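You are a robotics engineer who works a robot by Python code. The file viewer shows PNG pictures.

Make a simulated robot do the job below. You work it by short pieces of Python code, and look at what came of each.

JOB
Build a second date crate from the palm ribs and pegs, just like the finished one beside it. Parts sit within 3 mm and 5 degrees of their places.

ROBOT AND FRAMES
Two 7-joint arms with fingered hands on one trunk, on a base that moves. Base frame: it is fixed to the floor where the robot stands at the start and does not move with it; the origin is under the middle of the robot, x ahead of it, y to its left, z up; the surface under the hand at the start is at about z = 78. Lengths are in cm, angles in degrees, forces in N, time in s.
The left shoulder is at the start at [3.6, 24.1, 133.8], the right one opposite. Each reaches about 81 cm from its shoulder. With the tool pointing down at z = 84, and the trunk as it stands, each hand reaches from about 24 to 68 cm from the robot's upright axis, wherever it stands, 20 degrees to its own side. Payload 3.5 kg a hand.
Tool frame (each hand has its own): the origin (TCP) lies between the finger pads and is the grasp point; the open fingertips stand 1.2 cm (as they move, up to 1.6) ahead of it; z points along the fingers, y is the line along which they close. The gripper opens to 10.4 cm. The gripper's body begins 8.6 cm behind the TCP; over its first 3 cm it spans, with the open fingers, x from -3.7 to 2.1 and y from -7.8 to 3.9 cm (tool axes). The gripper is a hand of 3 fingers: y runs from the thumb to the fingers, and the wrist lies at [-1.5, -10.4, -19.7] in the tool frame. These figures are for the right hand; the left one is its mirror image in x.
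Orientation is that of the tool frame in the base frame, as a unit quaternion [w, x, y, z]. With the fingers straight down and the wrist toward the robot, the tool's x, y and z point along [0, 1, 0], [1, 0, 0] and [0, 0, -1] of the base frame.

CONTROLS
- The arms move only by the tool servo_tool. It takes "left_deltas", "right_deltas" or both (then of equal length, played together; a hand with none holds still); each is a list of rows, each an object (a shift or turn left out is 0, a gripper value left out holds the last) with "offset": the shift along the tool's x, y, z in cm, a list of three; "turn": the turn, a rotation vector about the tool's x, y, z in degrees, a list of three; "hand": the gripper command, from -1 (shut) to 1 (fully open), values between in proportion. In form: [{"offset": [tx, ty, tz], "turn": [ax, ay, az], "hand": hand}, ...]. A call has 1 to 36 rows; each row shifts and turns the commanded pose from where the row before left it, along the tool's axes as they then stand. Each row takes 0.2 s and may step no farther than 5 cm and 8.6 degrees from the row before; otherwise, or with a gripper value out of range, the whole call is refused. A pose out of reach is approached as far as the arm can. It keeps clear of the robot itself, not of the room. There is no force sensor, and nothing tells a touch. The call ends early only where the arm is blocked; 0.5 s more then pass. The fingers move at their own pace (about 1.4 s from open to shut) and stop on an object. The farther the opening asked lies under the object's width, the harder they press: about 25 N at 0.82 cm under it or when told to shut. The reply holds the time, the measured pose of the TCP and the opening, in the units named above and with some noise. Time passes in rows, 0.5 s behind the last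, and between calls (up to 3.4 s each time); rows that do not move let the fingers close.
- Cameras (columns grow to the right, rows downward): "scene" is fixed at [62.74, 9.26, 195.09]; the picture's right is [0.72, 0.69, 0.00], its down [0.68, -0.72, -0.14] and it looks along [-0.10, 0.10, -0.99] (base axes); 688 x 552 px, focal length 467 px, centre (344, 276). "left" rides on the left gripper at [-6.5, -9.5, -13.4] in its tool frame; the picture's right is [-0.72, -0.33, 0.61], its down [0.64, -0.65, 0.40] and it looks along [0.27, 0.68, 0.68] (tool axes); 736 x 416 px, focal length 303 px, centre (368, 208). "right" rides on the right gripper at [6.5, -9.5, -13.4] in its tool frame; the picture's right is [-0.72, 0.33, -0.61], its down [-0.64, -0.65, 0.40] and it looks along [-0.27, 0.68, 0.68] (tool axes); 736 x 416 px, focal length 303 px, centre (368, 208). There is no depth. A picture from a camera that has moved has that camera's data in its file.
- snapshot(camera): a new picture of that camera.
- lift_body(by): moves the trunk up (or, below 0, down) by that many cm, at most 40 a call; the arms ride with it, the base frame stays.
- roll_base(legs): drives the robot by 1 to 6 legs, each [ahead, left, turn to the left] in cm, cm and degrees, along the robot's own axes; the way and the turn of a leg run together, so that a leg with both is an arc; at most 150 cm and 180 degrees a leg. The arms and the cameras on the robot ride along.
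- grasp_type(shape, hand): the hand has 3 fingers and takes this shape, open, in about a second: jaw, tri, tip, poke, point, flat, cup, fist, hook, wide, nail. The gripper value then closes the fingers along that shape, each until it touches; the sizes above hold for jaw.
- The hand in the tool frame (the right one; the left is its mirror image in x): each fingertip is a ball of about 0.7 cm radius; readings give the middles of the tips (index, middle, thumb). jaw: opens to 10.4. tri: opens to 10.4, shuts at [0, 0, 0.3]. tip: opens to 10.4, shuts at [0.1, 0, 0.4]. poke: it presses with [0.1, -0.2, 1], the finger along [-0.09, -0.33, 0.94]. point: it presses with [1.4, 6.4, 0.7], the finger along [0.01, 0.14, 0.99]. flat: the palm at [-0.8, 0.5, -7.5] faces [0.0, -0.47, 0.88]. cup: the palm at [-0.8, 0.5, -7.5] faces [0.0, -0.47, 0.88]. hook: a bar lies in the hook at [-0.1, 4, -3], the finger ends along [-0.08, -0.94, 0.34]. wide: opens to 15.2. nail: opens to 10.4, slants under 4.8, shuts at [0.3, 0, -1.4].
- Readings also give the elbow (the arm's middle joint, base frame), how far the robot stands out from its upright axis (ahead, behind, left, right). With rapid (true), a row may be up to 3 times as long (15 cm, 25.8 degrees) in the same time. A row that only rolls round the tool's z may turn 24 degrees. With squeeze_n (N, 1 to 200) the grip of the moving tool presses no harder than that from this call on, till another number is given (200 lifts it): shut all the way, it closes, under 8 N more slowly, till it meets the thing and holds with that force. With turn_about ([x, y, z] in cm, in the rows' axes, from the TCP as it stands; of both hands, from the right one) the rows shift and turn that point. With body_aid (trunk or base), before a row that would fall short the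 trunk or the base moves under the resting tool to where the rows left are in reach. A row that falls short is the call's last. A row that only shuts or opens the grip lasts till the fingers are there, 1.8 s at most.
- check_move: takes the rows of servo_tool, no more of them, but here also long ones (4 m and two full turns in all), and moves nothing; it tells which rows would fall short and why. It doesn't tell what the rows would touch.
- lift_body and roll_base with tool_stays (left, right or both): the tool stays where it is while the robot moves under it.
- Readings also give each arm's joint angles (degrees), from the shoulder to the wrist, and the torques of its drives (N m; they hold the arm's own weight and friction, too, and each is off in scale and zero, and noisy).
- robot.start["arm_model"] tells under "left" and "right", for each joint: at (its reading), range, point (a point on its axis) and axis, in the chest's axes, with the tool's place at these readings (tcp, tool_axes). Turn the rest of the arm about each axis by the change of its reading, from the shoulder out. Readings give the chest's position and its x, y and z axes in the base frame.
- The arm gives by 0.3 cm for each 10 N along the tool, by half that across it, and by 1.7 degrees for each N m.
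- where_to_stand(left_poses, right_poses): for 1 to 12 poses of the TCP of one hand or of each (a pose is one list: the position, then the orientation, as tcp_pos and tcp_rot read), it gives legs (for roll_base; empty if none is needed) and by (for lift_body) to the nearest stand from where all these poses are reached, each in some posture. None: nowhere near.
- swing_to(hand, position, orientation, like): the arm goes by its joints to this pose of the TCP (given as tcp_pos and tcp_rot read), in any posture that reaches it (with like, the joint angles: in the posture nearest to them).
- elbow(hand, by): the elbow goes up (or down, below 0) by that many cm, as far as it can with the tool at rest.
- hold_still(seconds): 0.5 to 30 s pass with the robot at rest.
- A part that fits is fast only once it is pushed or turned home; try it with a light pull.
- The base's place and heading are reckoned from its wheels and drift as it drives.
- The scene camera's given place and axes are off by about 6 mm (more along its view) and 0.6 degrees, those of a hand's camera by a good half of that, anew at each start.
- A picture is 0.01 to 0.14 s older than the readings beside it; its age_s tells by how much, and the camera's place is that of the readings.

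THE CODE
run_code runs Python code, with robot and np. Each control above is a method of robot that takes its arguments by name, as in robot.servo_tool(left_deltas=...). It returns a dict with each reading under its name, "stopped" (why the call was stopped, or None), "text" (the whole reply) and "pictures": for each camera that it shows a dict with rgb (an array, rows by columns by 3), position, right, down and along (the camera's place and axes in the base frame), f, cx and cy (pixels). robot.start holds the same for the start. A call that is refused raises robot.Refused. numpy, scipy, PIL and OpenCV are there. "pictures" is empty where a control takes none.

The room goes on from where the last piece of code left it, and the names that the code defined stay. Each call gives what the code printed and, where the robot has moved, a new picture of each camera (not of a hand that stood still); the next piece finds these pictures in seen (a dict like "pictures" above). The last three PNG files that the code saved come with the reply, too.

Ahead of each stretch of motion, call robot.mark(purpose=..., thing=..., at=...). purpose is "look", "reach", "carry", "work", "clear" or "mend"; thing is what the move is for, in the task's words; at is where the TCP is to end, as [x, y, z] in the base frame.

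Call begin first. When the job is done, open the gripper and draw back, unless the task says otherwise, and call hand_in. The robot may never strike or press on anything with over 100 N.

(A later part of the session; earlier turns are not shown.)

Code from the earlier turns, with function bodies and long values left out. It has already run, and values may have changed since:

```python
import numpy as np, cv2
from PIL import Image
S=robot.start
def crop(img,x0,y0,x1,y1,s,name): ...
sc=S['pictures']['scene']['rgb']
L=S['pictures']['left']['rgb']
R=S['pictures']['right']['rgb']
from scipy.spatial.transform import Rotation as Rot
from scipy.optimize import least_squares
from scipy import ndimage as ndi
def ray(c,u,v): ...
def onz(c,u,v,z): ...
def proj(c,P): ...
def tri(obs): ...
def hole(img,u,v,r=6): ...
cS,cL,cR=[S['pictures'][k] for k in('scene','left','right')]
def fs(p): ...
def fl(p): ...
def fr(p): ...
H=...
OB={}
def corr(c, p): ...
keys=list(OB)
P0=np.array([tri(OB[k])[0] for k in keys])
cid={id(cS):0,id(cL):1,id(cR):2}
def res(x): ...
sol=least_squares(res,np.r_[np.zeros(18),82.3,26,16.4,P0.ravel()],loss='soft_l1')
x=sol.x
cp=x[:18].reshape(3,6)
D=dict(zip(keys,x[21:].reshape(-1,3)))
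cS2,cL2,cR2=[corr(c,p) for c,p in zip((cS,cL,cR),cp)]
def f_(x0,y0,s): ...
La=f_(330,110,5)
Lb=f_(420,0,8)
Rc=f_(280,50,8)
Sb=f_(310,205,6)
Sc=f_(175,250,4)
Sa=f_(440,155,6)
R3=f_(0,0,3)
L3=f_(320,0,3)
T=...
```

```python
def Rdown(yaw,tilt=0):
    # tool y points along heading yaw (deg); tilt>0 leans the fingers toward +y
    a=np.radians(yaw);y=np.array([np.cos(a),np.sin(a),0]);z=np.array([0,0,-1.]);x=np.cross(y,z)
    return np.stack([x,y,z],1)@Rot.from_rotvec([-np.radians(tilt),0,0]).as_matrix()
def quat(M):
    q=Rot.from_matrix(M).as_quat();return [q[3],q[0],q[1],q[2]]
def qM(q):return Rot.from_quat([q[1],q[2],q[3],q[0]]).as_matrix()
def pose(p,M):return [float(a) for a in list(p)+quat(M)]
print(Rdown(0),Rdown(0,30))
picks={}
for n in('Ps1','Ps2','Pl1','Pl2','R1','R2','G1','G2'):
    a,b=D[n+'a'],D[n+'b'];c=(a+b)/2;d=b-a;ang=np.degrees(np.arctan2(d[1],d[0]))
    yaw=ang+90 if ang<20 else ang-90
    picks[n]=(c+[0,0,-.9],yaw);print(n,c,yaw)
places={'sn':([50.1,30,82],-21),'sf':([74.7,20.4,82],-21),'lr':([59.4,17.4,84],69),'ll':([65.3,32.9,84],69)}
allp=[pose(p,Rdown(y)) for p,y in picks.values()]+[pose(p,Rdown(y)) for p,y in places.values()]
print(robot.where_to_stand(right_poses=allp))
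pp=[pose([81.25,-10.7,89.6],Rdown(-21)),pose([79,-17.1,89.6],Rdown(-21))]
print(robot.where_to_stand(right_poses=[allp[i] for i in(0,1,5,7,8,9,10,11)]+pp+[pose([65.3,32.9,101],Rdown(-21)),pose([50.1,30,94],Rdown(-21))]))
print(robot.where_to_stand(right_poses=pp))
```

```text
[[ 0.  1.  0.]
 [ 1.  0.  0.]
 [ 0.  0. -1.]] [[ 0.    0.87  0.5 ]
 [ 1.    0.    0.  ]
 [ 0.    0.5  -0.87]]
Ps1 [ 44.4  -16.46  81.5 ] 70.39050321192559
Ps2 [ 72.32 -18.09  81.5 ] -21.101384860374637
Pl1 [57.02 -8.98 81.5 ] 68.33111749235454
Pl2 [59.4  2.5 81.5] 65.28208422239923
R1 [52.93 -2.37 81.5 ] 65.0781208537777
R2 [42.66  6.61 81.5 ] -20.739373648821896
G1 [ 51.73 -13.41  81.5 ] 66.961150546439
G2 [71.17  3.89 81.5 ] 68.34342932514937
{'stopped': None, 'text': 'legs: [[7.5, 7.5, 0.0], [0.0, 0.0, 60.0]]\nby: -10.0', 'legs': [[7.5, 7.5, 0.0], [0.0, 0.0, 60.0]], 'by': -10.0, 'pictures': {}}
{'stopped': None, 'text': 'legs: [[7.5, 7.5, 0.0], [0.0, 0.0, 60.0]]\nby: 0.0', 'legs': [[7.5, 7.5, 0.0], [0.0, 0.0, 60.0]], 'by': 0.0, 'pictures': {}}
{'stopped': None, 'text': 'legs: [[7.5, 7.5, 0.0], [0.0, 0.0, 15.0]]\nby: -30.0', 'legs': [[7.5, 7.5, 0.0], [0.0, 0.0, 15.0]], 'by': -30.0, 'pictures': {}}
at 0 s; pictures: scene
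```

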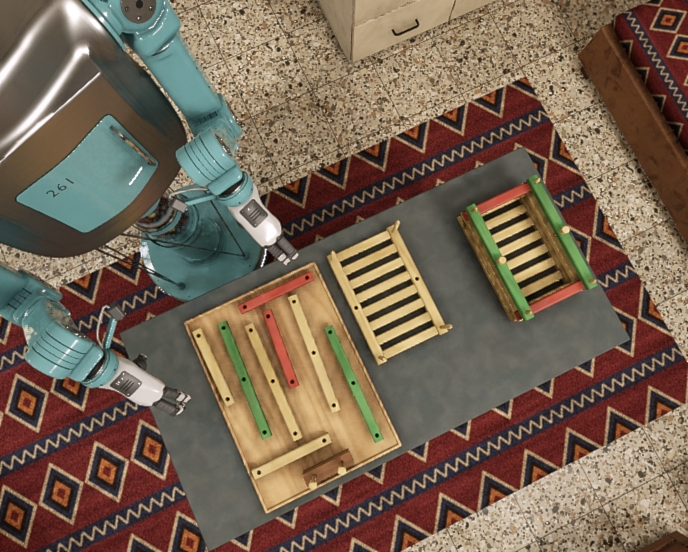

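```python
AM=S['arm_model']
def fk(side,q):
    m=AM[side];Rm=np.eye(3);t=np.zeros(3);pts=[]
    for i in range(7):
        p=np.array(m['point'][i]);a=np.array(m['axis'][i]);a=a/np.linalg.norm(a)
        pts.append(Rm@p+t)
        th=np.radians(q[i]-m['at'][i]);K=np.array([[0,-a[2],a[1]],[a[2],0,-a[0]],[-a[1],a[0],0]])
        Ri=np.eye(3)+np.sin(th)*K+(1-np.cos(th))*K@K
        t=Rm@(p-Ri@p)+t;Rm=Rm@Ri
    return Rm@np.array(m['tcp'])+t,Rm@np.array(m['tool_axes']).T,pts
CH=np.array(S['chest axes']).T;CP=np.array(S['chest position'])
p,M,pts=fk('right',AM['right']['at']);print(CH@p+CP,CH@M,[CH@a+CP for a in pts])
def Rz(a):return Rot.from_euler('z',a,degrees=True).as_matrix()
def ik(side,P,M,stand,q0=None):
    x,y,h,dz=stand;Rb=Rz(h);C=Rb@CH;c=Rb@(CP+[0,0,dz])+[x,y,0]
    Pl=C.T@(np.array(P)-c);Ml=C.T@M
    rg=np.array(AM[side]['range']);q0=np.array(q0 if q0 is not None else [15,25,-10,90,0,-50,10],float)
    def f(q):
        p,m,_=fk(side,q)
        return np.r_[p-Pl,20*Rot.from_matrix(m@Ml.T).as_rotvec(),(q-q0)*0.001]
    s=least_squares(f,q0,bounds=(rg[:,0]+2,rg[:,1]-2),max_nfev=60)
    p,m,pts=fk(side,s.x)
    return s.x,np.linalg.norm(f(s.x)[:6]),C@pts[3]+c,pts[3]
U=np.array([np.cos(np.radians(-21)),np.sin(np.radians(-21)),0]);V=np.array([-U[1],U[0],0])
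tests={**{k:(p,Rdown(y)) for k,(p,y) in picks.items()},**{k:(p,Rdown(y)) for k,(p,y) in places.items()},**{k+'_hi':(np.r_[p[:2],94],Rdown(y)) for k,(p,y) in places.items()},
 'peg1':([81.25,-10.7,89.6],Rdown(-21,20)),'peg2':([79,-17.1,89.6],Rdown(-21,20)),'pegl':([65.3,32.9,101],Rdown(-21,20))}
def evalstand(u,v,h,dz,side='right'):
    c=U*u+V*v;st=(c[0],c[1],h,dz);print('stand',np.round(st,1))
    for k,(p,M) in tests.items():
        q,e,el,elc=ik(side,p,M,st);print(f'  {k:6s}',np.round(q),round(e,2),'elbow',np.round(el),np.round(elc))
evalstand(5,42,-21,-10)
evalstand(4,36,10,-5)
```

```text
[ 43.04 -19.49 104.29] [[-0.  1. -0.]
 [ 1.  0.  0.]
 [ 0. -0. -1.]] [array([  3.68, -17.3 , 133.79]), array([  3.68, -24.  , 133.79]), array([  5.61, -25.04, 125.01]), array([ 12.88, -26.94, 105.07]), array([ 20.67, -25.  , 109.87]), array([ 32.6 , -21.01, 124.02]), array([ 35.91, -21.  , 119.62])]
stand [ 19.7  37.4 -21.  -10. ]
  Ps1    [  33.   39.   -9.   53.   74.  -97. -107.] 0.0 elbow [ 21.  -9. 105.] [ 17. -43. -18.]
  Ps2    [ 64.  12. -27.  11.  38. -32. -11.] 1.88 elbow [ 38.  -1. 112.] [ 30. -29. -11.]
  Pl1    [  49.   18.   -0.   36.   48.  -93. -104.] 0.0 elbow [ 32.  -3. 106.] [ 26. -33. -17.]
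  Pl2    [ 38.  18. -21.  63.  62. -84. -78.] 0.0 elbow [ 29.  -1. 102.] [ 22. -32. -21.]
  R1     [ 28.  23. -10.  74.  62. -92. -81.] 0.0 elbow [ 24.  -2. 100.] [ 17. -36. -23.]
  R2     [-18.  16. -14. 130.  -3. -71.  22.] 0.0 elbow [ 5.  9. 95.] [ -4. -32. -29.]
  G1     [  43.   30.  -13.   44.   67.  -92. -102.] 0.0 elbow [ 27.  -7. 105.] [ 22. -39. -17.]
  G2     [ 66.   2. -39.  11.  76. -67. -98.] 2.8 elbow [ 41.   4. 112.] [ 30. -24. -10.]
  sn     [ -8. -13. -46. 109. -40. -80.  37.] 0.0 elbow [14. 23. 95.] [ -0. -15. -29.]
  sf     [ 50. -11. -52.  48.   2. -63.  52.] 0.0 elbow [ 38.  13. 105.] [ 25. -16. -18.]
  lr     [ 34.  11. -33.  82.  57. -84. -57.] 0.0 elbow [ 30.   4. 100.] [ 21. -28. -23.]
  ll     [ 41. -14. -36.  60.  42. -75. -53.] 0.0 elbow [ 36.  15. 103.] [ 23. -15. -20.]
  sn_hi  [  68.    4.  -94.  123.   30. -113.  108.] 0.0 elbow [ 40.   5. 111.] [ 30. -23. -12.]
  sf_hi  [ 56.  -7. -50.  67.   8. -83.  49.] 0.0 elbow [ 40.  10. 108.] [ 28. -18. -15.]
  lr_hi  [ 40.   9. -27.  93.  58. -98. -47.] 0.0 elbow [ 32.   3. 101.] [ 23. -27. -21.]
  ll_hi  [ 51.  -9. -44.  72.  52. -83. -38.] 0.0 elbow [ 39.  11. 106.] [ 26. -18. -17.]
  peg1   [ 60.   3. -11.  27.   7. -27.   5.] 0.0 elbow [ 39.   3. 110.] [ 30. -25. -12.]
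  peg2   [ 68.   8.  -9.  12.  27. -20. -17.] 0.07 elbow [ 40.   0. 114.] [ 31. -28.  -9.]
  pegl   [  41.  -16.  -63.   97.  -24. -101.   56.] 0.0 elbow [ 36.  17. 102.] [ 21. -13. -21.]
stand [16.6 32.2 10.  -5. ]
  Ps1    [ -37.   53.   23.   76.  106.  -69. -105.] 0.01 elbow [ 20. -17. 114.] [ -6. -49. -16.]
  Ps2    [ 17.  36.  10.  59.  27. -46.   8.] 0.0 elbow [ 36.  -7. 106.] [ 12. -42. -22.]
  Pl1    [ -3.  41.  16.  72.  79. -78. -89.] 0.0 elbow [ 29. -11. 107.] [  4. -45. -22.]
  Pl2    [ -1.  35.   5.  87.  70. -70. -68.] 0.0 elbow [ 29.  -8. 104.] [  4. -42. -25.]
  R1     [-21.  58.  -3.  94.  95. -47. -72.] 0.01 elbow [ 25. -17. 113.] [ -1. -50. -16.]
  R2     [-41.  27. -12. 131. -24. -64.  67.] 0.0 elbow [ 10.  -7. 107.] [-14. -37. -22.]
  G1     [-21.  56.  10.  74. 104. -64. -95.] 0.01 elbow [ 25. -16. 113.] [ -1. -49. -16.]
  G2     [ 31.  27.   2.  51.  60. -76. -83.] 0.0 elbow [ 42.  -2. 106.] [ 18. -38. -22.]
  sn     [-13. -11. -32. 108. -48. -79.  57.] 0.0 elbow [ 18.  15. 100.] [ -2. -17. -29.]
  sf     [ 26.   3. -17.  73. -19. -70.  50.] 0.0 elbow [ 39.  11. 102.] [ 18. -25. -26.]
  lr     [  8.  34. -18. 101.  58. -66. -42.] 0.0 elbow [ 32.  -6. 104.] [  8. -40. -25.]
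  ll     [ 27.  11. -28.  81.  42. -67. -37.] 0.0 elbow [ 40.   7. 103.] [ 18. -29. -25.]
  sn_hi  [ -8. -15. -37. 126. -52. -99.  43.] 0.0 elbow [ 20.  18. 100.] [  0. -15. -29.]
  sf_hi  [ 31.   3. -16.  91. -15. -91.  42.] 0.0 elbow [ 41.  11. 104.] [ 20. -25. -24.]
  lr_hi  [ 13.  39. -14. 115.  62. -79. -30.] 0.0 elbow [ 35.  -8. 106.] [ 10. -42. -23.]
  ll_hi  [ 32.  14. -27.  95.  44. -82. -26.] 0.0 elbow [ 42.   6. 104.] [ 20. -30. -24.]
  peg1   [ 20.  27.   9.  74.   2. -42.  24.] 0.0 elbow [ 37.  -3. 104.] [ 14. -38. -24.]
  peg2   [ 16.  34.  11.  71.  14. -38.  19.] 0.0 elbow [ 36.  -7. 105.] [ 11. -42. -23.]
  pegl   [ 17. -16. -34. 105. -55. -92.  47.] 0.0 elbow [ 32.  20. 102.] [ 13. -14. -27.]
at 0 s; pictures: none, as the robot has not moved
```

```python
import itertools,time
rg=np.array(AM['right']['range'])
sub=['Ps1','Ps2','R2','G2','sn','sn_hi','ll','sf','lr_hi','peg1','pegl']
out=[];t0=time.time()
for v,h,dz in itertools.product((40,45,50),(-5,5,15,25),(0,-6)):
    c=U*4.5+V*v;st=(c[0],c[1],h,dz);qs=[];es=[]
    for k in sub:
        q,e,el,elc=ik('right',*tests[k],st,[15,25,-10,90,0,-60,0] if k[:2] not in('Ps','G2') or k=='Ps2' else [20,30,0,70,60,-80,-80]);qs.append(q);es.append(e)
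    qs=np.array(qs)
    print(v,h,dz,'err',round(max(es),2),'min q2',round(qs[:,1].min()),'q4',round(qs[:,3].min()),round(qs[:,3].max()),'q6',round(qs[:,5].min()),'q1',round(qs[:,0].min()))
print(time.time()-t0)
```

```text
40 -5 0 err 2.41 min q2 -17 q4 11 118 q6 -87 q1 -32
40 -5 -6 err 0.23 min q2 -17 q4 11 129 q6 -101 q1 -34
40 5 0 err 0.24 min q2 -12 q4 11 124 q6 -90 q1 -37
40 5 -6 err 0.0 min q2 -14 q4 47 132 q6 -101 q1 -44
40 15 0 err 0.0 min q2 -9 q4 43 130 q6 -89 q1 -45
40 15 -6 err 0.0 min q2 -11 q4 62 138 q6 -101 q1 -52
40 25 0 err 0.0 min q2 -9 q4 50 136 q6 -89 q1 -60
40 25 -6 err 0.86 min q2 -20 q4 67 142 q6 -113 q1 -57
45 -5 0 err 2.55 min q2 -13 q4 11 126 q6 -87 q1 -34
45 -5 -6 err 0.34 min q2 -12 q4 11 134 q6 -100 q1 -37
45 5 0 err 0.54 min q2 -8 q4 11 132 q6 -88 q1 -46
45 5 -6 err 0.0 min q2 -11 q4 45 141 q6 -98 q1 -46
45 15 0 err 0.0 min q2 -7 q4 32 138 q6 -88 q1 -51
45 15 -6 err 1.69 min q2 -8 q4 55 142 q6 -113 q1 -64
45 25 0 err 0.17 min q2 -5 q4 12 142 q6 -88 q1 -64
45 25 -6 err 3.7 min q2 -7 q4 49 142 q6 -113 q1 -64
50 -5 0 err 3.76 min q2 -8 q4 11 134 q6 -87 q1 -37
50 -5 -6 err 1.14 min q2 -7 q4 11 142 q6 -99 q1 -39
50 5 0 err 1.95 min q2 -5 q4 11 139 q6 -88 q1 -46
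50 5 -6 err 2.4 min q2 -7 q4 30 142 q6 -113 q1 -63
50 15 0 err 1.67 min q2 -4 q4 11 142 q6 -102 q1 -64
50 15 -6 err 4.48 min q2 -6 q4 28 142 q6 -113 q1 -46
50 25 0 err 2.45 min q2 -6 q4 11 142 q6 -112 q1 -64
50 25 -6 err 6.2 min q2 8 q4 11 142 q6 -113 q1 -64
35.080583333969116
at 0 s; pictures: none, as the robot has not moved
```

```python
sn=[robot.snapshot(camera='right') for i in range(6)]
print(sn[0].keys()); print(sn[0]['text'])
np.set_printoptions(precision=3,suppress=True,linewidth=160)
for s in sn:
    c=s['pictures']['right'];print(c['position'],c['along'],c['right'],s.get('right_tcp_pos'),s.get('right_tcp_rot'),s.get('time_s'), hole(c['rgb'],*OB['G1m'][2][1],5))
```

```text
dict_keys(['stopped', 'text', 'taken', 'pictures'])
taken
[ 33.48 -12.99 117.73] [ 0.684 -0.267 -0.678] [ 0.326 -0.72   0.613] None None None [236.123 232.355]
[ 33.48 -12.99 117.73] [ 0.684 -0.267 -0.678] [ 0.326 -0.72   0.613] None None None [236.113 232.35 ]
[ 33.48 -12.99 117.73] [ 0.684 -0.267 -0.678] [ 0.326 -0.72   0.613] None None None [236.114 232.357]
[ 33.48 -12.99 117.73] [ 0.684 -0.267 -0.678] [ 0.326 -0.72   0.613] None None None [236.138 232.347]
[ 33.48 -12.99 117.73] [ 0.684 -0.267 -0.678] [ 0.326 -0.72   0.613] None None None [236.135 232.348]
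[ 33.48 -12.99 117.73] [ 0.684 -0.267 -0.678] [ 0.326 -0.72   0.613] None None None [236.14  232.345]
at 0 s; pictures: none, as the robot has not moved
```

```python
LOG=[]
robot.mark(purpose="reach",thing="palm ribs and crate base (working stand)",at=[65,27,104.3])
r=robot.roll_base(legs=[[18.4,35.9,0],[0,0,14]])
LOG.append(r)
print(r['text'])
```

```text
time_s: 3.5
left_tcp_pos: [52.65, 58.41, 107.26]
left_tcp_rot: [0.0, 0.618, 0.786, 0.0]
left_finger_gap: 10.37
left_shape: jaw
left_fingertips: [[-0.61, 5.88, 0.29], [1.12, 5.91, 0.46], [0.08, -5.88, 0.18]]
left_joint angles: [15.3, 1.2, -21.8, 136.6, -8.5, -113.3, 17.1]
left_joint torques: [5.93, -1.47, 0.44, 3.47, -0.37, 0.66, 0.02]
left_elbow: [25.56, 61.89, 105.1]
right_tcp_pos: [64.95, 27.08, 104.29]
right_tcp_rot: [0.0, 0.618, 0.786, -0.001]
right_finger_gap: 10.36
right_shape: jaw
right_fingertips: [[0.62, 5.79, 0.24], [-1.07, 5.92, 0.36], [0.0, -5.93, 0.22]]
right_joint angles: [15.0, 6.6, -10.4, 128.0, 1.6, -102.6, 12.5]
right_joint torques: [7.33, -0.26, 0.78, 4.65, -0.01, 0.61, 0.1]
right_elbow: [37.49, 12.94, 105.02]
trunk travel left (down, up): [-43.3, 32.1]
robot x, y, heading: [18.7, 36.07, 13.3]
stands out: [50.6, 24.0, 30.0, 32.4]
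chest position: [20.03, 36.42, 133.9]
chest axes: [[0.9712, 0.2339, -0.0455], [-0.2342, 0.9722, 0.0001], [0.0443, 0.0106, 0.999]]
at 3 s; pictures: scene, right, left
```

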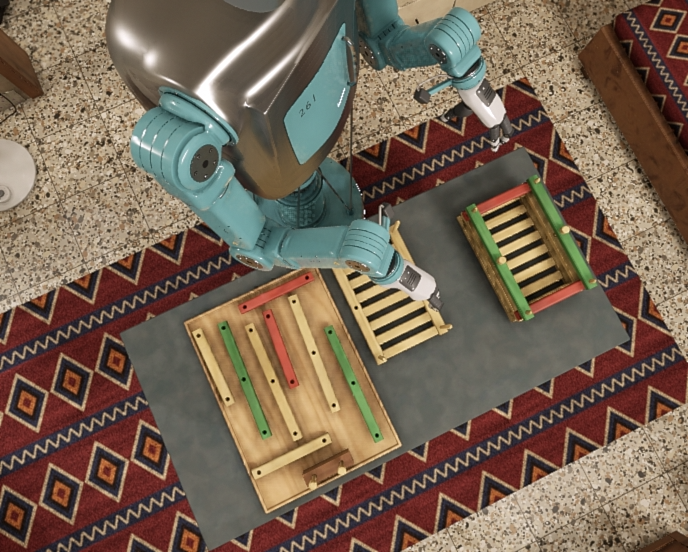

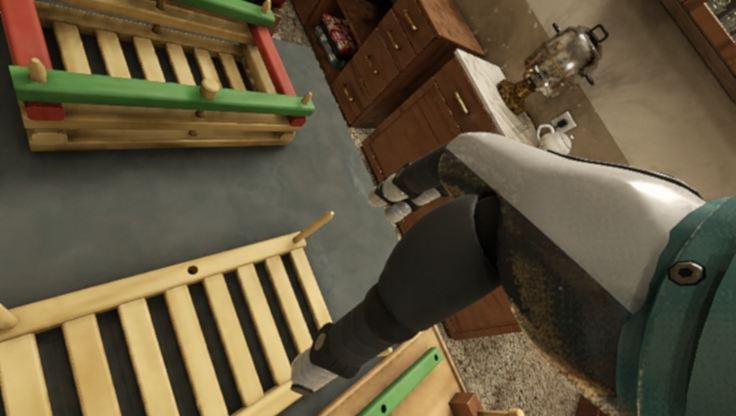

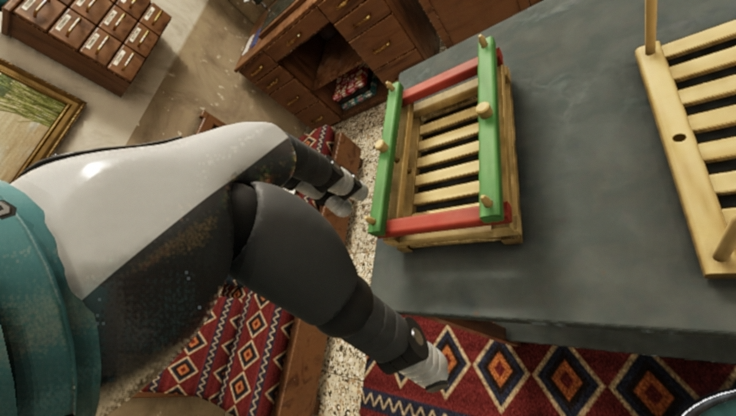

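```python
V1={k:dict(v) for k,v in seen.items()}
for k,v in V1.items():print(k,{a:b for a,b in v.items() if a!='rgb'})
crop(V1['right']['rgb'],0,0,330,170,4,'a.png')
crop(V1['left']['rgb'],350,20,540,265,5,'b.png')
crop(V1['right']['rgb'],0,190,470,416,3,'c.png')
```

```text
scene {'position': array([ 62.74,   9.27, 195.09]), 'right': array([0.723, 0.691, 0.   ]), 'down': array([ 0.684, -0.715, -0.143]), 'along': array([-0.099,  0.103, -0.99 ]), 'f': 466.6, 'cx': 344.0, 'cy': 276.0, 'age_s': 0.019}
right {'position': array([ 54.01,  31.25, 117.74]), 'right': array([ 0.485, -0.623,  0.614]), 'down': array([-0.485, -0.776, -0.403]), 'along': array([ 0.727, -0.102, -0.679]), 'f': 303.3, 'cx': 368.0, 'cy': 208.0, 'age_s': 0.047}
left {'position': array([ 45.01,  49.84, 120.7 ]), 'right': array([-0.147, -0.776, -0.613]), 'down': array([-0.784,  0.469, -0.406]), 'along': array([ 0.603,  0.421, -0.678]), 'f': 303.3, 'cx': 368.0, 'cy': 208.0, 'age_s': 0.027}
at 3 s; pictures: a.png, b.png, c.png
```

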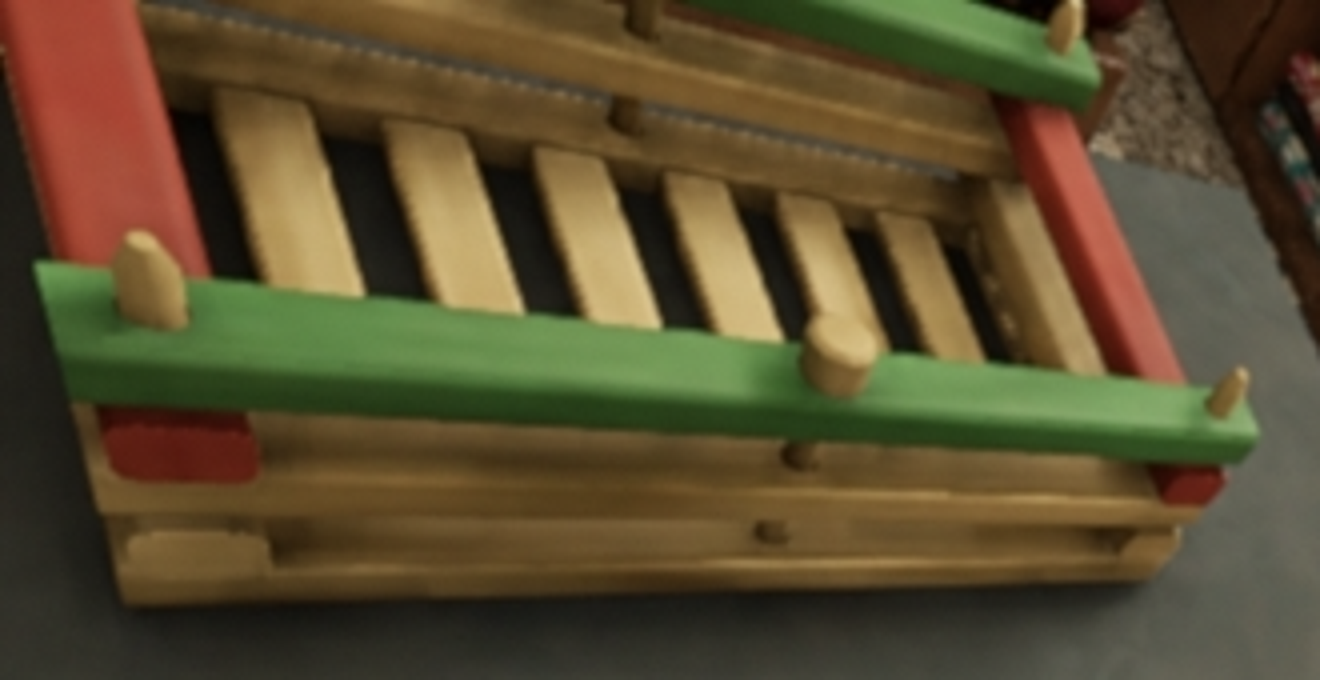

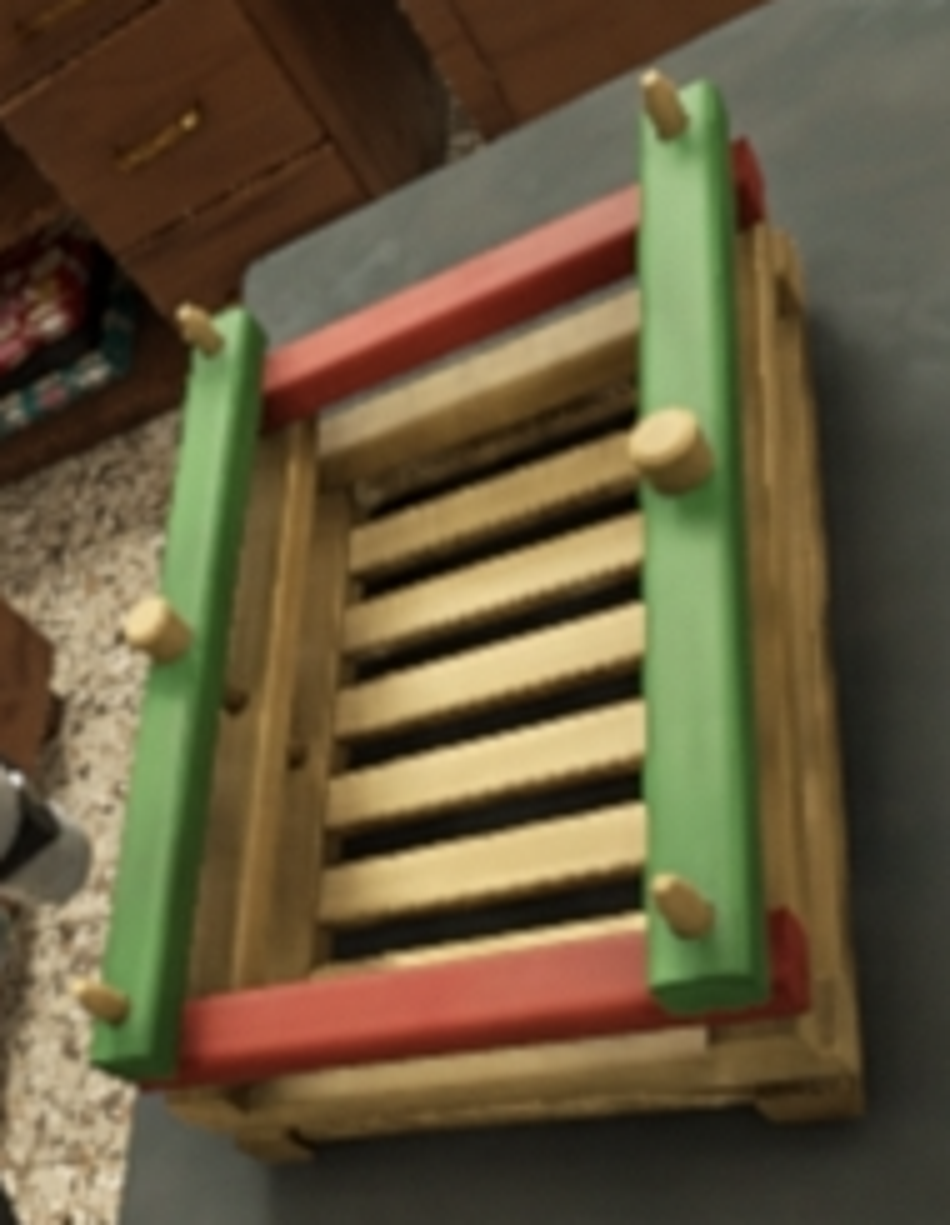

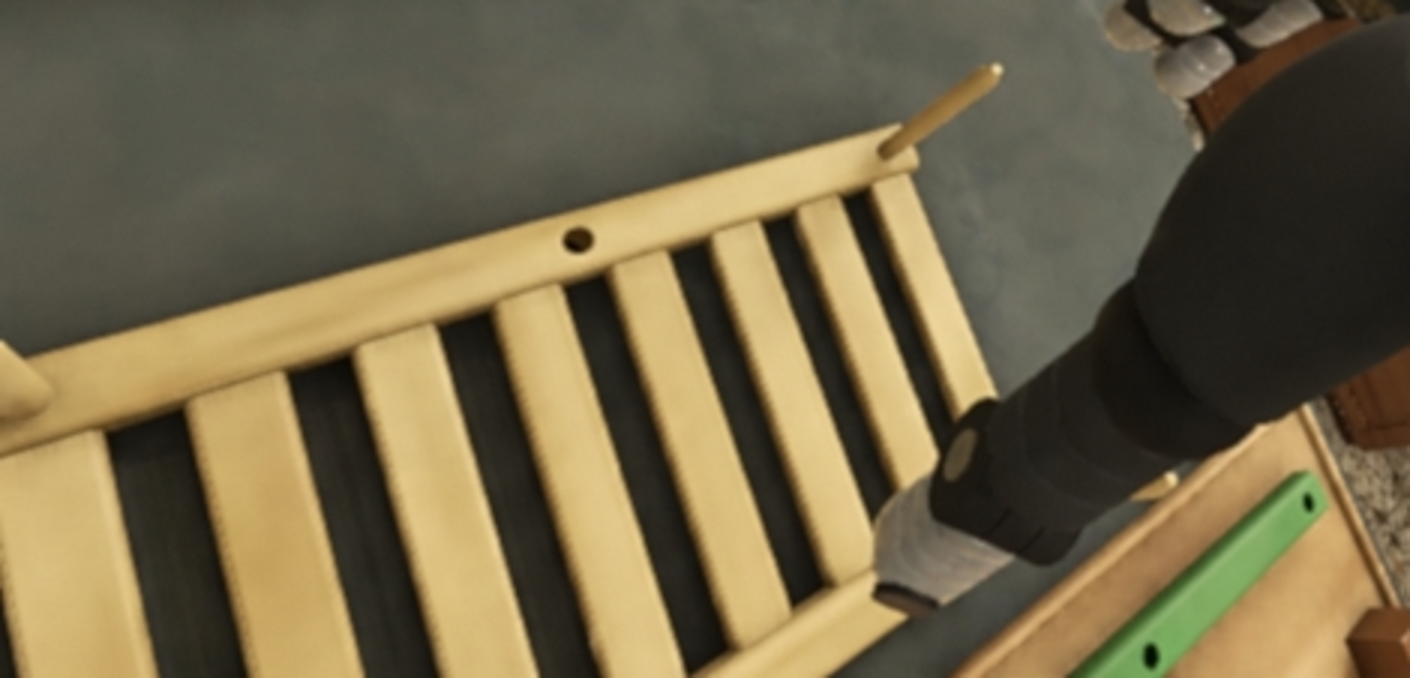

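```python
import copy
VIEWS=[]
for nm,c in(('scene',cS),('left',cL),('right',cR)):
    VIEWS.append(dict(n=nm,c=c,g=0,obs={k:uv for k in OB for cc,uv in OB[k] if cc is c}))
VIEWS[0]['obs']['Bm2']=hole(sc,*Sb(641,441),r=4)
VIEWS.append(dict(n='right',c=V1['right'],g=1,obs={'Bm2':hole(V1['right']['rgb'],193,270,8),'G2b':hole(V1['right']['rgb'],436,357,5),'G2m':hole(V1['right']['rgb'],383,408,6)}))
VIEWS.append(dict(n='left',c=V1['left'],g=1,obs={'Bm2':hole(V1['left']['rgb'],679,138,10)}))
D['Bm2']=np.array([65.25,32.94,80.93])
CI={'scene':0,'left':1,'right':2}
CAL=dict(cp=cp.copy(),od=np.zeros(3),zt=81.5,Ll=26.41,Ls=16.64)
def odo(c,od):
    Rr=Rz(od[2]);o=np.array([18.7,36.,0]);d=dict(c)
    d['position']=Rr@(np.array(c['position'])-o)+o+[od[0],od[1],0]
    for k in('right','down','along'):d[k]=Rr@c[k]
    return d
def vcam(v,cp,od,nz):
    c=corr(v['c'],cp[CI[v['n']]]+(nz if v['n']!='scene' else 0))
    return odo(c,od) if v['g']==0 else c
def bundle(verbose=True):
    keys=sorted({k for v in VIEWS for k in v['obs']});ix={k:i for i,k in enumerate(keys)};nv=len(VIEWS)
    pre=[(np.array([ix[k] for k in v['obs']]),np.array(list(v['obs'].values())),np.array([v.get('sig',{}).get(k,0.2 if v['n']!='scene' else .12) for k in v['obs']])) for v in VIEWS]
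    flat=[ix[k] for k in keys if k[0] in'GPR']
    def res(x):
        cp=x[:18].reshape(3,6);od=x[18:21];zt,Ll,Ls=x[21:24];nz=x[24:24+6*nv].reshape(nv,6);P=x[24+6*nv:].reshape(-1,3)
        r=[cp[0,:3]/[.5,.5,1.0],cp[0,3:]/.5,cp[1:,:3].ravel()/.3,cp[1:,3:].ravel()/.3,od/[.7,.7,.7],(nz/[.05,.05,.05,.1,.1,.1]).ravel(),(P[flat,2]-zt)/.02]
        for v,n,(ii,uv,sg) in zip(VIEWS,nz,pre): r.append(((proj(vcam(v,cp,od,n),P[ii])-uv)/sg[:,None]).ravel())
        for n in('G1','G2','Pl1','Pl2'):r.append([(np.linalg.norm(P[ix[n+'a']]-P[ix[n+'b']])-Ll)/0.02])
        for n in('R1','R2','Ps1','Ps2'):r.append([(np.linalg.norm(P[ix[n+'a']]-P[ix[n+'b']])-Ls)/0.02])
        r.append([(np.linalg.norm(P[ix['Bm1']]-P[ix['Bm2']])-Ls)/0.02,(P[ix['Bm1'],2]-P[ix['Bm2'],2])/.02])
        return np.concatenate(r)
    x0=np.r_[CAL['cp'].ravel(),CAL['od'],CAL['zt'],CAL['Ll'],CAL['Ls'],np.concatenate([v.get('nz',np.zeros(6)) for v in VIEWS]),np.concatenate([D[k] for k in keys])]
    s=least_squares(res,x0,loss='soft_l1',f_scale=2,max_nfev=25);x=s.x
    CAL.update(cp=x[:18].reshape(3,6),od=x[18:21],zt=x[21],Ll=x[22],Ls=x[23])
    sd=np.sqrt(np.diag(np.linalg.inv(s.jac.T@s.jac)))
    for v,n in zip(VIEWS,x[24:24+6*nv].reshape(nv,6)):v['nz']=n;v['cc']=vcam(v,CAL['cp'],CAL['od'],n)
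    D.update(zip(keys,x[24+6*nv:].reshape(-1,3)))
    if verbose:
        print(CAL['cp'],'\nsd right',sd[12:18],'od',CAL['od'],'zt,Ll,Ls',x[21:24],sd[21:24])
        for v in VIEWS:
            e={k:np.linalg.norm(proj(v['cc'],D[k])-uv) for k,uv in v['obs'].items()};k=max(e,key=e.get)
            print(v['n'],len(e),'nz',v['nz'],'worst',k,round(e[k],2))
bundle()
for k in('Ps1a','Ps1b','Bm1','Bm2'):print(k,D[k])

def tcp(r,side='right'):return np.array(r[side+'_tcp_pos']),qM(r[side+'_tcp_rot'])
def yawof(M):return np.degrees(np.arctan2(M[1,1],M[0,1]))
from scipy.interpolate import PchipInterpolator
def plan(p0,M0,way,hand=None,vmax=4.0,wmax=7.5,hand_from=None,nmin=2):
    # way: list of (pos,Rot); smooth path through them, eased at both ends
    Ps=np.array([p0]+[w[0] for w in way],float);Ms=[M0]+[w[1] for w in way]
    rv=np.array([Rot.from_matrix(M@M0.T).as_rotvec() for M in Ms])
    d=np.r_[0,np.cumsum([max(np.linalg.norm(Ps[i+1]-Ps[i])/vmax,np.degrees(np.linalg.norm(rv[i+1]-rv[i]))/wmax,1e-3) for i in range(len(way))])]
    f=PchipInterpolator(d,np.c_[Ps,rv])
    n=max(nmin,int(np.ceil(d[-1]))+(2 if d[-1]>1.5 else 0))
    while True:
        w=np.minimum(1,np.minimum(np.arange(n)+.8,n-np.arange(n)-.3)/2.2);s=np.cumsum(w)/w.sum()*d[-1]
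        X=f(s);rows=[];p=p0;M=M0;ok=True
        for i,xx in enumerate(X):
            Mn=Rot.from_rotvec(xx[3:]).as_matrix()@M0
            off=M.T@(xx[:3]-p);tr=np.degrees(Rot.from_matrix(M.T@Mn).as_rotvec())
            if np.linalg.norm(off)>min(4.95,vmax*1.25) or np.linalg.norm(tr)>8.5:ok=False
            row=dict(offset=off.tolist(),turn=tr.tolist())
            if hand is not None:row['hand']=float(hand if hand_from is None else hand_from+(hand-hand_from)*min(1,(i+1)/max(1,n*.7)))
            rows.append(row);p=xx[:3];M=Mn
        if ok:return rows
        n+=1
CMD={'right':(np.array([64.92,27.1,104.31]),Rdown(13.6)),'left':(np.array([52.65,58.41,107.25]),Rdown(13.6))}
def brief(r,side='right'):
    p,M=tcp(r,side);cp_,cM=CMD[side]
    print('t',r['time_s'],'stopped',r['stopped'],'tcp',p,'yaw',round(yawof(M),2),'z-axis',M[:,2],'| meas-cmd',p-cp_,np.degrees(Rot.from_matrix(M@cM.T).as_rotvec()))
    print('  gap',r[side+'_finger_gap'],'tips',r[side+'_fingertips'],'q',r[side+'_joint angles'],'tau',r[side+'_joint torques'],'elbow',r[side+'_elbow'],'chest',r['chest position'])
def go(way,side='right',extra=[],kw={},**k):
    rows=plan(*CMD[side],way,**k)+extra
    r=robot.servo_tool(**{side+'_deltas':rows},**kw);LOG.append(r)
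    CMD[side]=(np.array(way[-1][0],float),way[-1][1]);print(len(rows),'rows');brief(r,side)
    if r['stopped']:print(r['text'])
    return r
def chk(way,side='right',**k):
    rows=plan(*CMD[side],way,**k);print(len(rows),robot.check_move(**{side+'_deltas':rows})['text'])
def ribpose(n):
    a,b=D[n+'a'],D[n+'b'];c=(a+b)/2;d=b-a;ang=np.degrees(np.arctan2(d[1],d[0]))
    return c,(ang+90 if ang<20 else ang-90)
c,y=ribpose('Ps1');print(c,y)
chk([(c+[0,0,8],Rdown(y)),(c,Rdown(y)),(c+[0,0,12],Rdown(y)),([50.1,30,94],Rdown(-21)),([50.1,30,82],Rdown(-21))],vmax=4.9,wmax=8.5) if 0 else None
chk([(c+[0,0,8],Rdown(y)),(c,Rdown(y))])
chk([([50.1,30,94],Rdown(-21)),([50.1,30,82],Rdown(-21))])
```

```text
[[-0.002  0.183 -0.381 -0.146  0.315  0.057]
 [-0.062  0.344  0.234 -0.164 -0.101  0.078]
 [ 0.309  0.108 -0.123  0.008 -0.028 -0.064]] 
sd right [0.254 0.233 0.226 0.149 0.127 0.156] od [ 0.089  1.294 -0.313] zt,Ll,Ls [81.111 26.662 16.802] [0.448 0.248 0.156]
scene 22 nz [-0. -0.  0. -0. -0.  0.] worst R2a 0.11
left 19 nz [-0.008  0.007  0.012 -0.018 -0.039  0.003] worst Pl2m 0.14
right 20 nz [ 0.015  0.001 -0.017 -0.025  0.011 -0.006] worst G1b 0.15
right 3 nz [-0.007  0.002  0.013  0.026 -0.014 -0.001] worst G2m 0.08
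left 1 nz [ 0.006  0.001 -0.006  0.     0.027  0.006] worst Bm2 0.01
Ps1a [ 36.386 -12.531  81.111]
Ps1b [ 52.185 -18.247  81.111]
Bm1 [59.575 18.706 80.543]
Bm2 [65.649 34.373 80.542]
[ 44.285 -15.389  81.111] 70.10923546429773
21 every row is in reach
right fingertips at the last pose, as now bent (base frame): [[45.6, -9.8, 80.9], [47.3, -10.2, 80.8], [42.2, -21.0, 81.0]]
11 every row is in reach
right fingertips at the last pose, as now bent (base frame): [[55.7, 28.5, 81.7], [55.2, 26.8, 81.6], [44.6, 32.1, 81.8]]
at 3 s; pictures: scene
```

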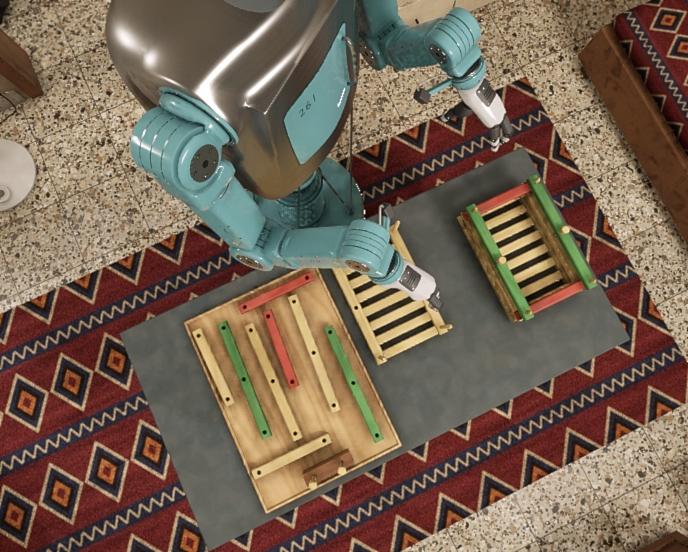

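```python
c,y=ribpose('Ps1')
robot.mark(purpose="reach",thing="first plain short palm rib",at=[float(a) for a in c])
r=go([(c+[0,0,7],Rdown(y))],hand=-0.17,hand_from=1)
```

```text
15 rows
t 6.9 stopped None tcp [ 44.12 -15.25  88.15] yaw 70.08 z-axis [ 0.003  0.006 -1.   ] | meas-cmd [-0.165  0.139  0.039] [ 0.319 -0.172 -0.032]
  gap 4.14 tips [[0.6, 2.81, 0.43], [-1.08, 2.82, 0.34], [-0.02, -2.91, 0.26]] q [-37.7, 40.0, 45.8, 76.5, 92.5, -85.9, -107.1] tau [-2.83, 8.53, 4.49, 2.97, 0.49, -0.18, 0.16] elbow [20.68, -9.74, 115.75] chest [20.21, 36.4, 133.86]
at 7 s; pictures: scene, right
```

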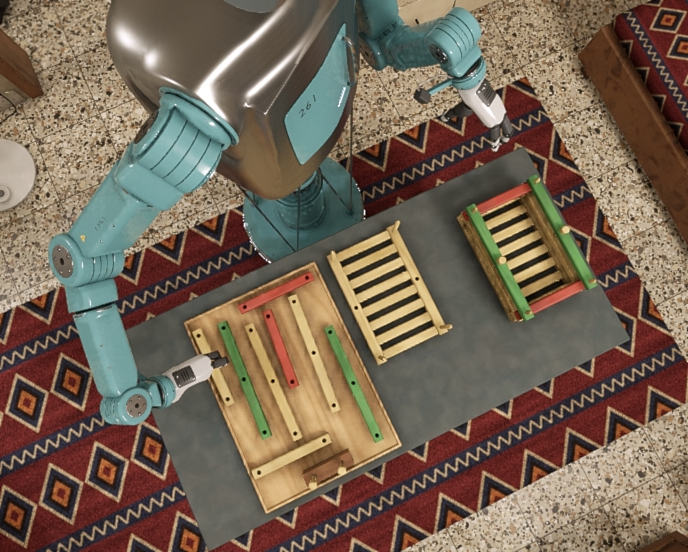

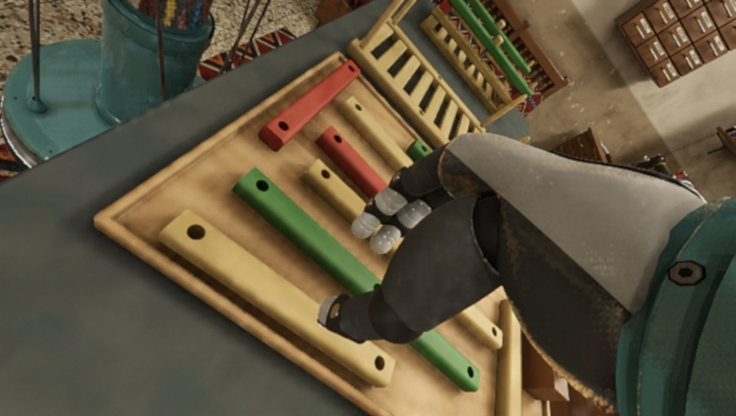

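```python
def overlay(c,pts,name,box=None,s=2):
    img=c['rgb'];x0,y0,x1,y1=box or (0,0,img.shape[1],img.shape[0])
    im=cv2.resize(img[y0:y1,x0:x1],None,fx=s,fy=s,interpolation=cv2.INTER_CUBIC).copy()
    for k,uv in pts.items():
        u,v=(np.array(uv)-[x0,y0]+.5)*s-.5
        if -50<u<5000 and -50<v<5000:
            cv2.drawMarker(im,(int(round(u)),int(round(v))),(0,255,255),cv2.MARKER_CROSS,9,1);cv2.putText(im,k,(int(u)+6,int(v)-6),0,.4,(255,255,255),1)
    Image.fromarray(im).save(name)
def addview(c,names,n='right',init={}):
    cc=corr(c,CAL['cp'][CI[n]]);obs={};sig={}
    for k in names:
        uv=init.get(k,proj(cc,D[k]));dist=(D[k]-cc['position'])@cc['along']
        rad=303*.55/dist
        h=hole(c['rgb'],*uv,r=int(max(4,rad*1.7+1)));obs[k]=h;sig[k]=max(.2,rad*.05)
        print(k,np.round(h-uv,1),end='; ')
    print();VIEWS.append(dict(n=n,c=c,g=1,obs=obs,sig=sig));return obs
V2=seen['right']
o=addview(V2,['Ps1a','Ps1b','G1a','G1b','Pl1a','Pl1b','R1a','R2a','R2b','Pl2a'],init=dict(Ps1a=(195,232),Ps1b=(379,363),G1a=(261,185),G1b=(470,372),Pl1a=(325,175),Pl1b=(494,331),R1a=(337,138),R2a=(283,126),R2b=(353,69),Pl2a=(358,107)))
bundle();print(ribpose('Ps1'))
overlay(V2,o,'a.png',(80,20,560,416),3)
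```

```text
Ps1a [ 0.5 -0.2]; Ps1b [ 0.1 -0.3]; G1a [1.  0.2]; G1b [ 0.1 -0.4]; Pl1a [ 0.1 -1.2]; Pl1b [-0.1  0.3]; R1a [0.2 0.6]; R2a [ 0.1 -0.4]; R2b [-2.1 -0.9]; Pl2a [-0.1  0. ]; 
[[ 0.179  0.165 -1.087 -0.17   0.379 -0.015]
 [-0.114  0.398  0.282 -0.186 -0.14   0.032]
 [ 0.377  0.135 -0.029  0.087 -0.009 -0.09 ]] 
sd right [0.221 0.167 0.187 0.111 0.105 0.115] od [-0.018  0.867 -0.265] zt,Ll,Ls [80.738 26.913 16.957] [0.273 0.08  0.051]
scene 22 nz [-0.  0.  0. -0. -0. -0.] worst Ps1a 0.11
left 19 nz [-0.006  0.009  0.01  -0.02  -0.031  0.001] worst Pl2m 0.14
right 20 nz [ 0.01   0.006 -0.008 -0.06  -0.009 -0.02 ] worst G1b 0.18
right 3 nz [-0.008  0.007  0.019  0.041 -0.035 -0.032] worst G2m 0.07
left 1 nz [ 0.003  0.    -0.003  0.001  0.015  0.003] worst Bm2 0.01
right 10 nz [ 0.007 -0.009 -0.011  0.026  0.043  0.042] worst Ps1a 0.26
(array([ 44.413, -15.916,  80.736]), np.float64(70.18896256815611))
at 7 s; pictures: a.png
```

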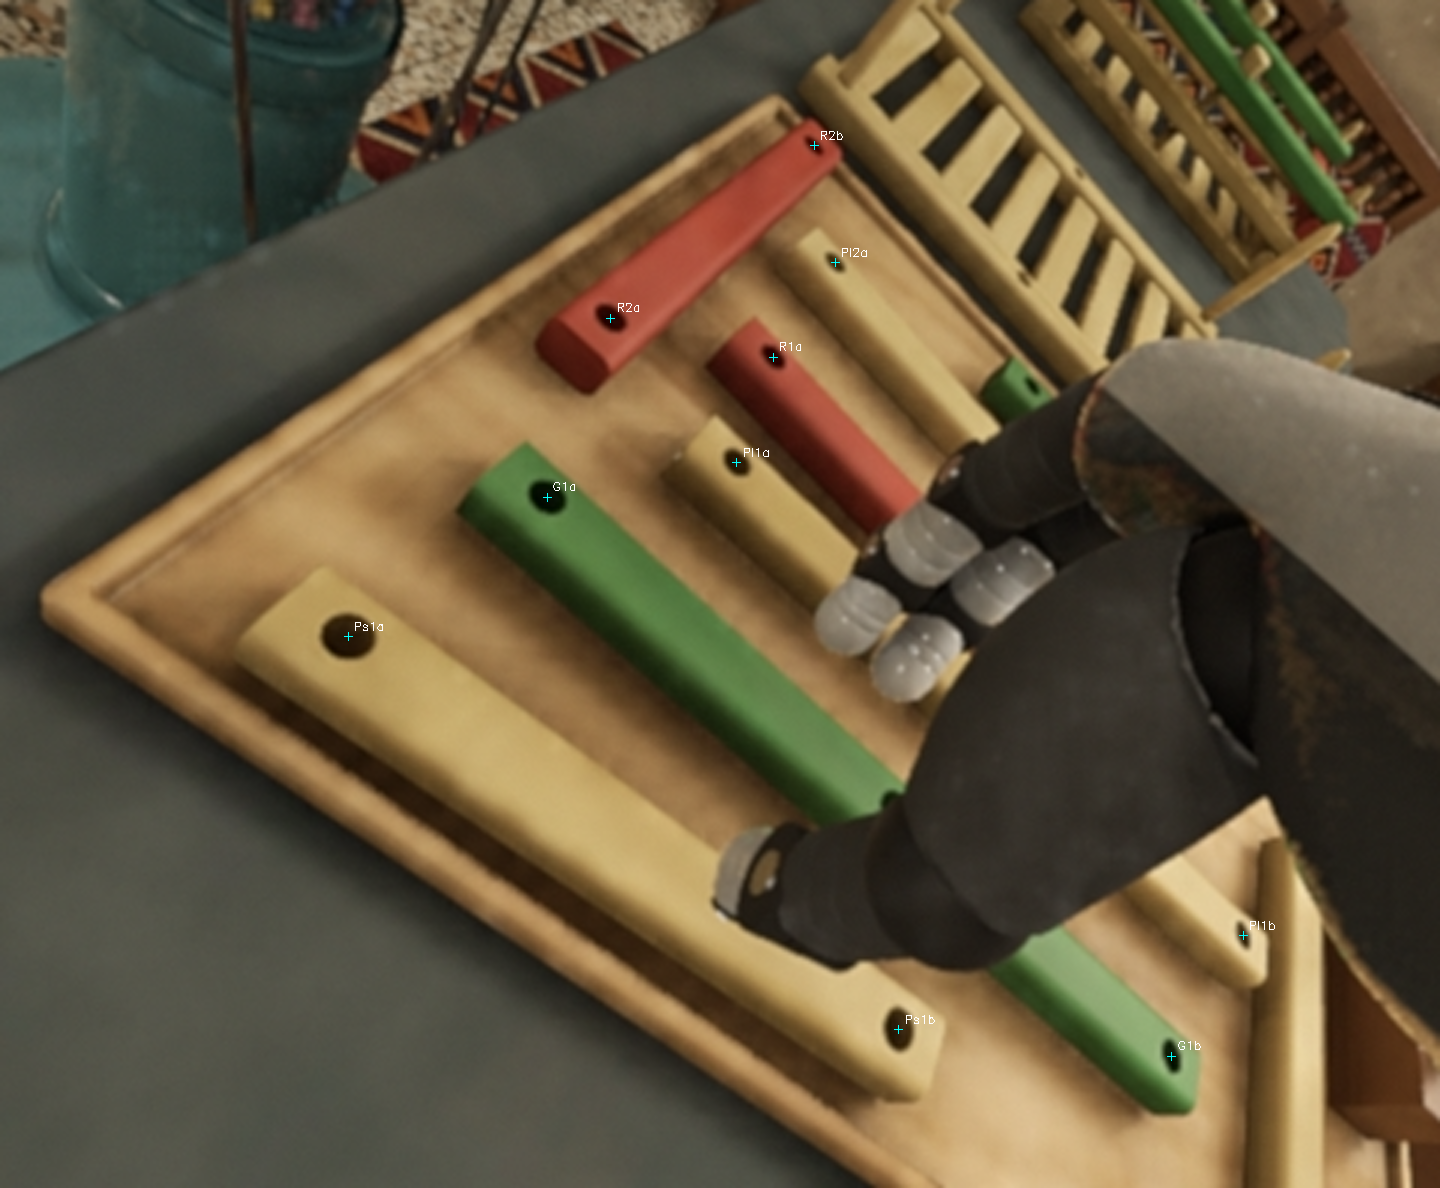

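```python
c2=VIEWS[-1]['cc'];cS3=VIEWS[0]['cc'];cL3=VIEWS[1]['cc'];cR3=VIEWS[2]['cc'];Va=f_(80,20,3)
for k,o in T.items():
    print(k,*tri([({id(cS2):cS3,id(cL2):cL3,id(cR2):cR3}[id(c)],uv) for c,uv in o]))
print('corner',tri([(c2,Va(68,592)),(cR3,R3(262,1238)),(cS3,Sc(44,294))]))
print('corner nl',tri([(c2,Va(774,102)),(cL3,L3(420,928)),(cS3,Sc(557,53))]))
def ribbox(n,w,h,e):
    a,b=D[n+'a'],D[n+'b'];d=(b-a)/np.linalg.norm(b-a);s=np.cross([0,0,1],d)
    return np.array([p+s*w/2*j-[0,0,h*k] for p in(a-d*e,b+d*e) for j,k in((1,0),(-1,0),(-1,1),(1,1))])
def wire(c,boxes,name,box,s=4,circ=[]):
    x0,y0,x1,y1=box;im=cv2.resize(c['rgb'][y0:y1,x0:x1],None,fx=s,fy=s,interpolation=cv2.INTER_CUBIC).copy()
    F=lambda P:np.round(((proj(c,P)-[x0,y0]+.5)*s-.5)*16).astype(np.int32)
    for B in boxes:
        q=F(B)
        for i,j in[(0,1),(1,2),(2,3),(3,0),(4,5),(5,6),(6,7),(7,4),(0,4),(1,5),(2,6),(3,7)]:cv2.line(im,tuple(q[i].tolist()),tuple(q[j].tolist()),(0,255,255),1,cv2.LINE_AA,4)
    for P in circ:cv2.polylines(im,[F(P)],True,(255,0,255),1,cv2.LINE_AA,4)
    Image.fromarray(im).save(name)
th=np.linspace(0,2*np.pi,32,endpoint=False)
def ring(P,r):return np.array(P)+r*np.c_[np.cos(th),np.sin(th),0*th]
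def ball(c,P,r):
    d=P-c['position'];d/=np.linalg.norm(d);a=np.cross(d,[0,0,1]);a/=np.linalg.norm(a);b=np.cross(d,a);return P+r*(np.outer(np.cos(th),a)+np.outer(np.sin(th),b))
p,M=tcp(LOG[-1]);tips=[p+M@np.array(t) for t in LOG[-1]['right_fingertips']]
wire(c2,[ribbox(n,2.5,1.9,1.8) for n in('Ps1','G1','R2')],'a.png',(85,100,425,400),4,[ring(D[k],.6) for k in('Ps1a','Ps1b','G1a','R2a')]+[ball(c2,t,.7) for t in tips])
```

```text
post far right tip [72.77  13.629 89.782] [array([ 0.3, -0.4]), array([ 0.2, -0.3])]
post far right foot [72.333 13.719 80.223] [array([ 0.1, -0.2]), array([0.1, 0. ]), array([-0.4, -0.1])]
post near right tip [47.33  23.488 89.471] [array([ 0.1, -0.2]), array([ 0. , -0.1])]
post near right foot [47.171 23.288 80.257] [array([ 0., -0.]), array([ 0., -0.])]
peg1 top [ 81.977 -10.163  89.901] [array([-0.6,  0.5]), array([-0.,  0.]), array([-0.5,  0.3])]
peg2 top [ 79.569 -16.641  89.878] [array([0.2, 0.1]), array([ 0.1, -0.1])]
peg1 foot [ 81.964 -10.21   82.896] [array([ 0. , -0.3]), array([-0.2,  0.1]), array([ 0.1, -0. ])]
peg2 foot [ 79.664 -16.829  82.697] [array([ 0.1, -0.4]), array([-0.1,  0.2]), array([ 0.2, -0.1])]
block low c1 [81.615 -7.55  78.883] [array([-0.3, -0.3]), array([-0.3,  0.3])]
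block low c2 [ 77.584 -18.57   78.682] [array([-0.2, -0.2]), array([-0.2,  0.2])]
block top c1 [81.435 -7.529 82.75 ] [array([-0.1, -0.1]), array([-0.1,  0.1])]
block top c2 [ 77.202 -18.488  82.844] [array([-0., -0.]), array([-0.,  0.])]
tray far left [90.19   1.828 79.085] [array([-0.1, -0.1]), array([-0.3, -0. ]), array([-0.1,  0.2])]
tray near left [44.245 19.529 78.896] [array([-0.1,  0.1]), array([-0. ,  0.1])]
tray near right [ 31.774 -13.34   79.923] [array([-0.8,  0.2]), array([-0. ,  0.2])]
corner (array([ 31.709, -13.383,  79.391]), [array([2.1, 0.6]), array([-0.9,  0.9]), array([-0.1, -0. ])])
corner nl (array([44.215, 19.516, 79.032]), [array([0.1, 0.3]), array([-0.3,  0. ]), array([-0.2, -0.1])])
at 7 s; pictures: a.png
```

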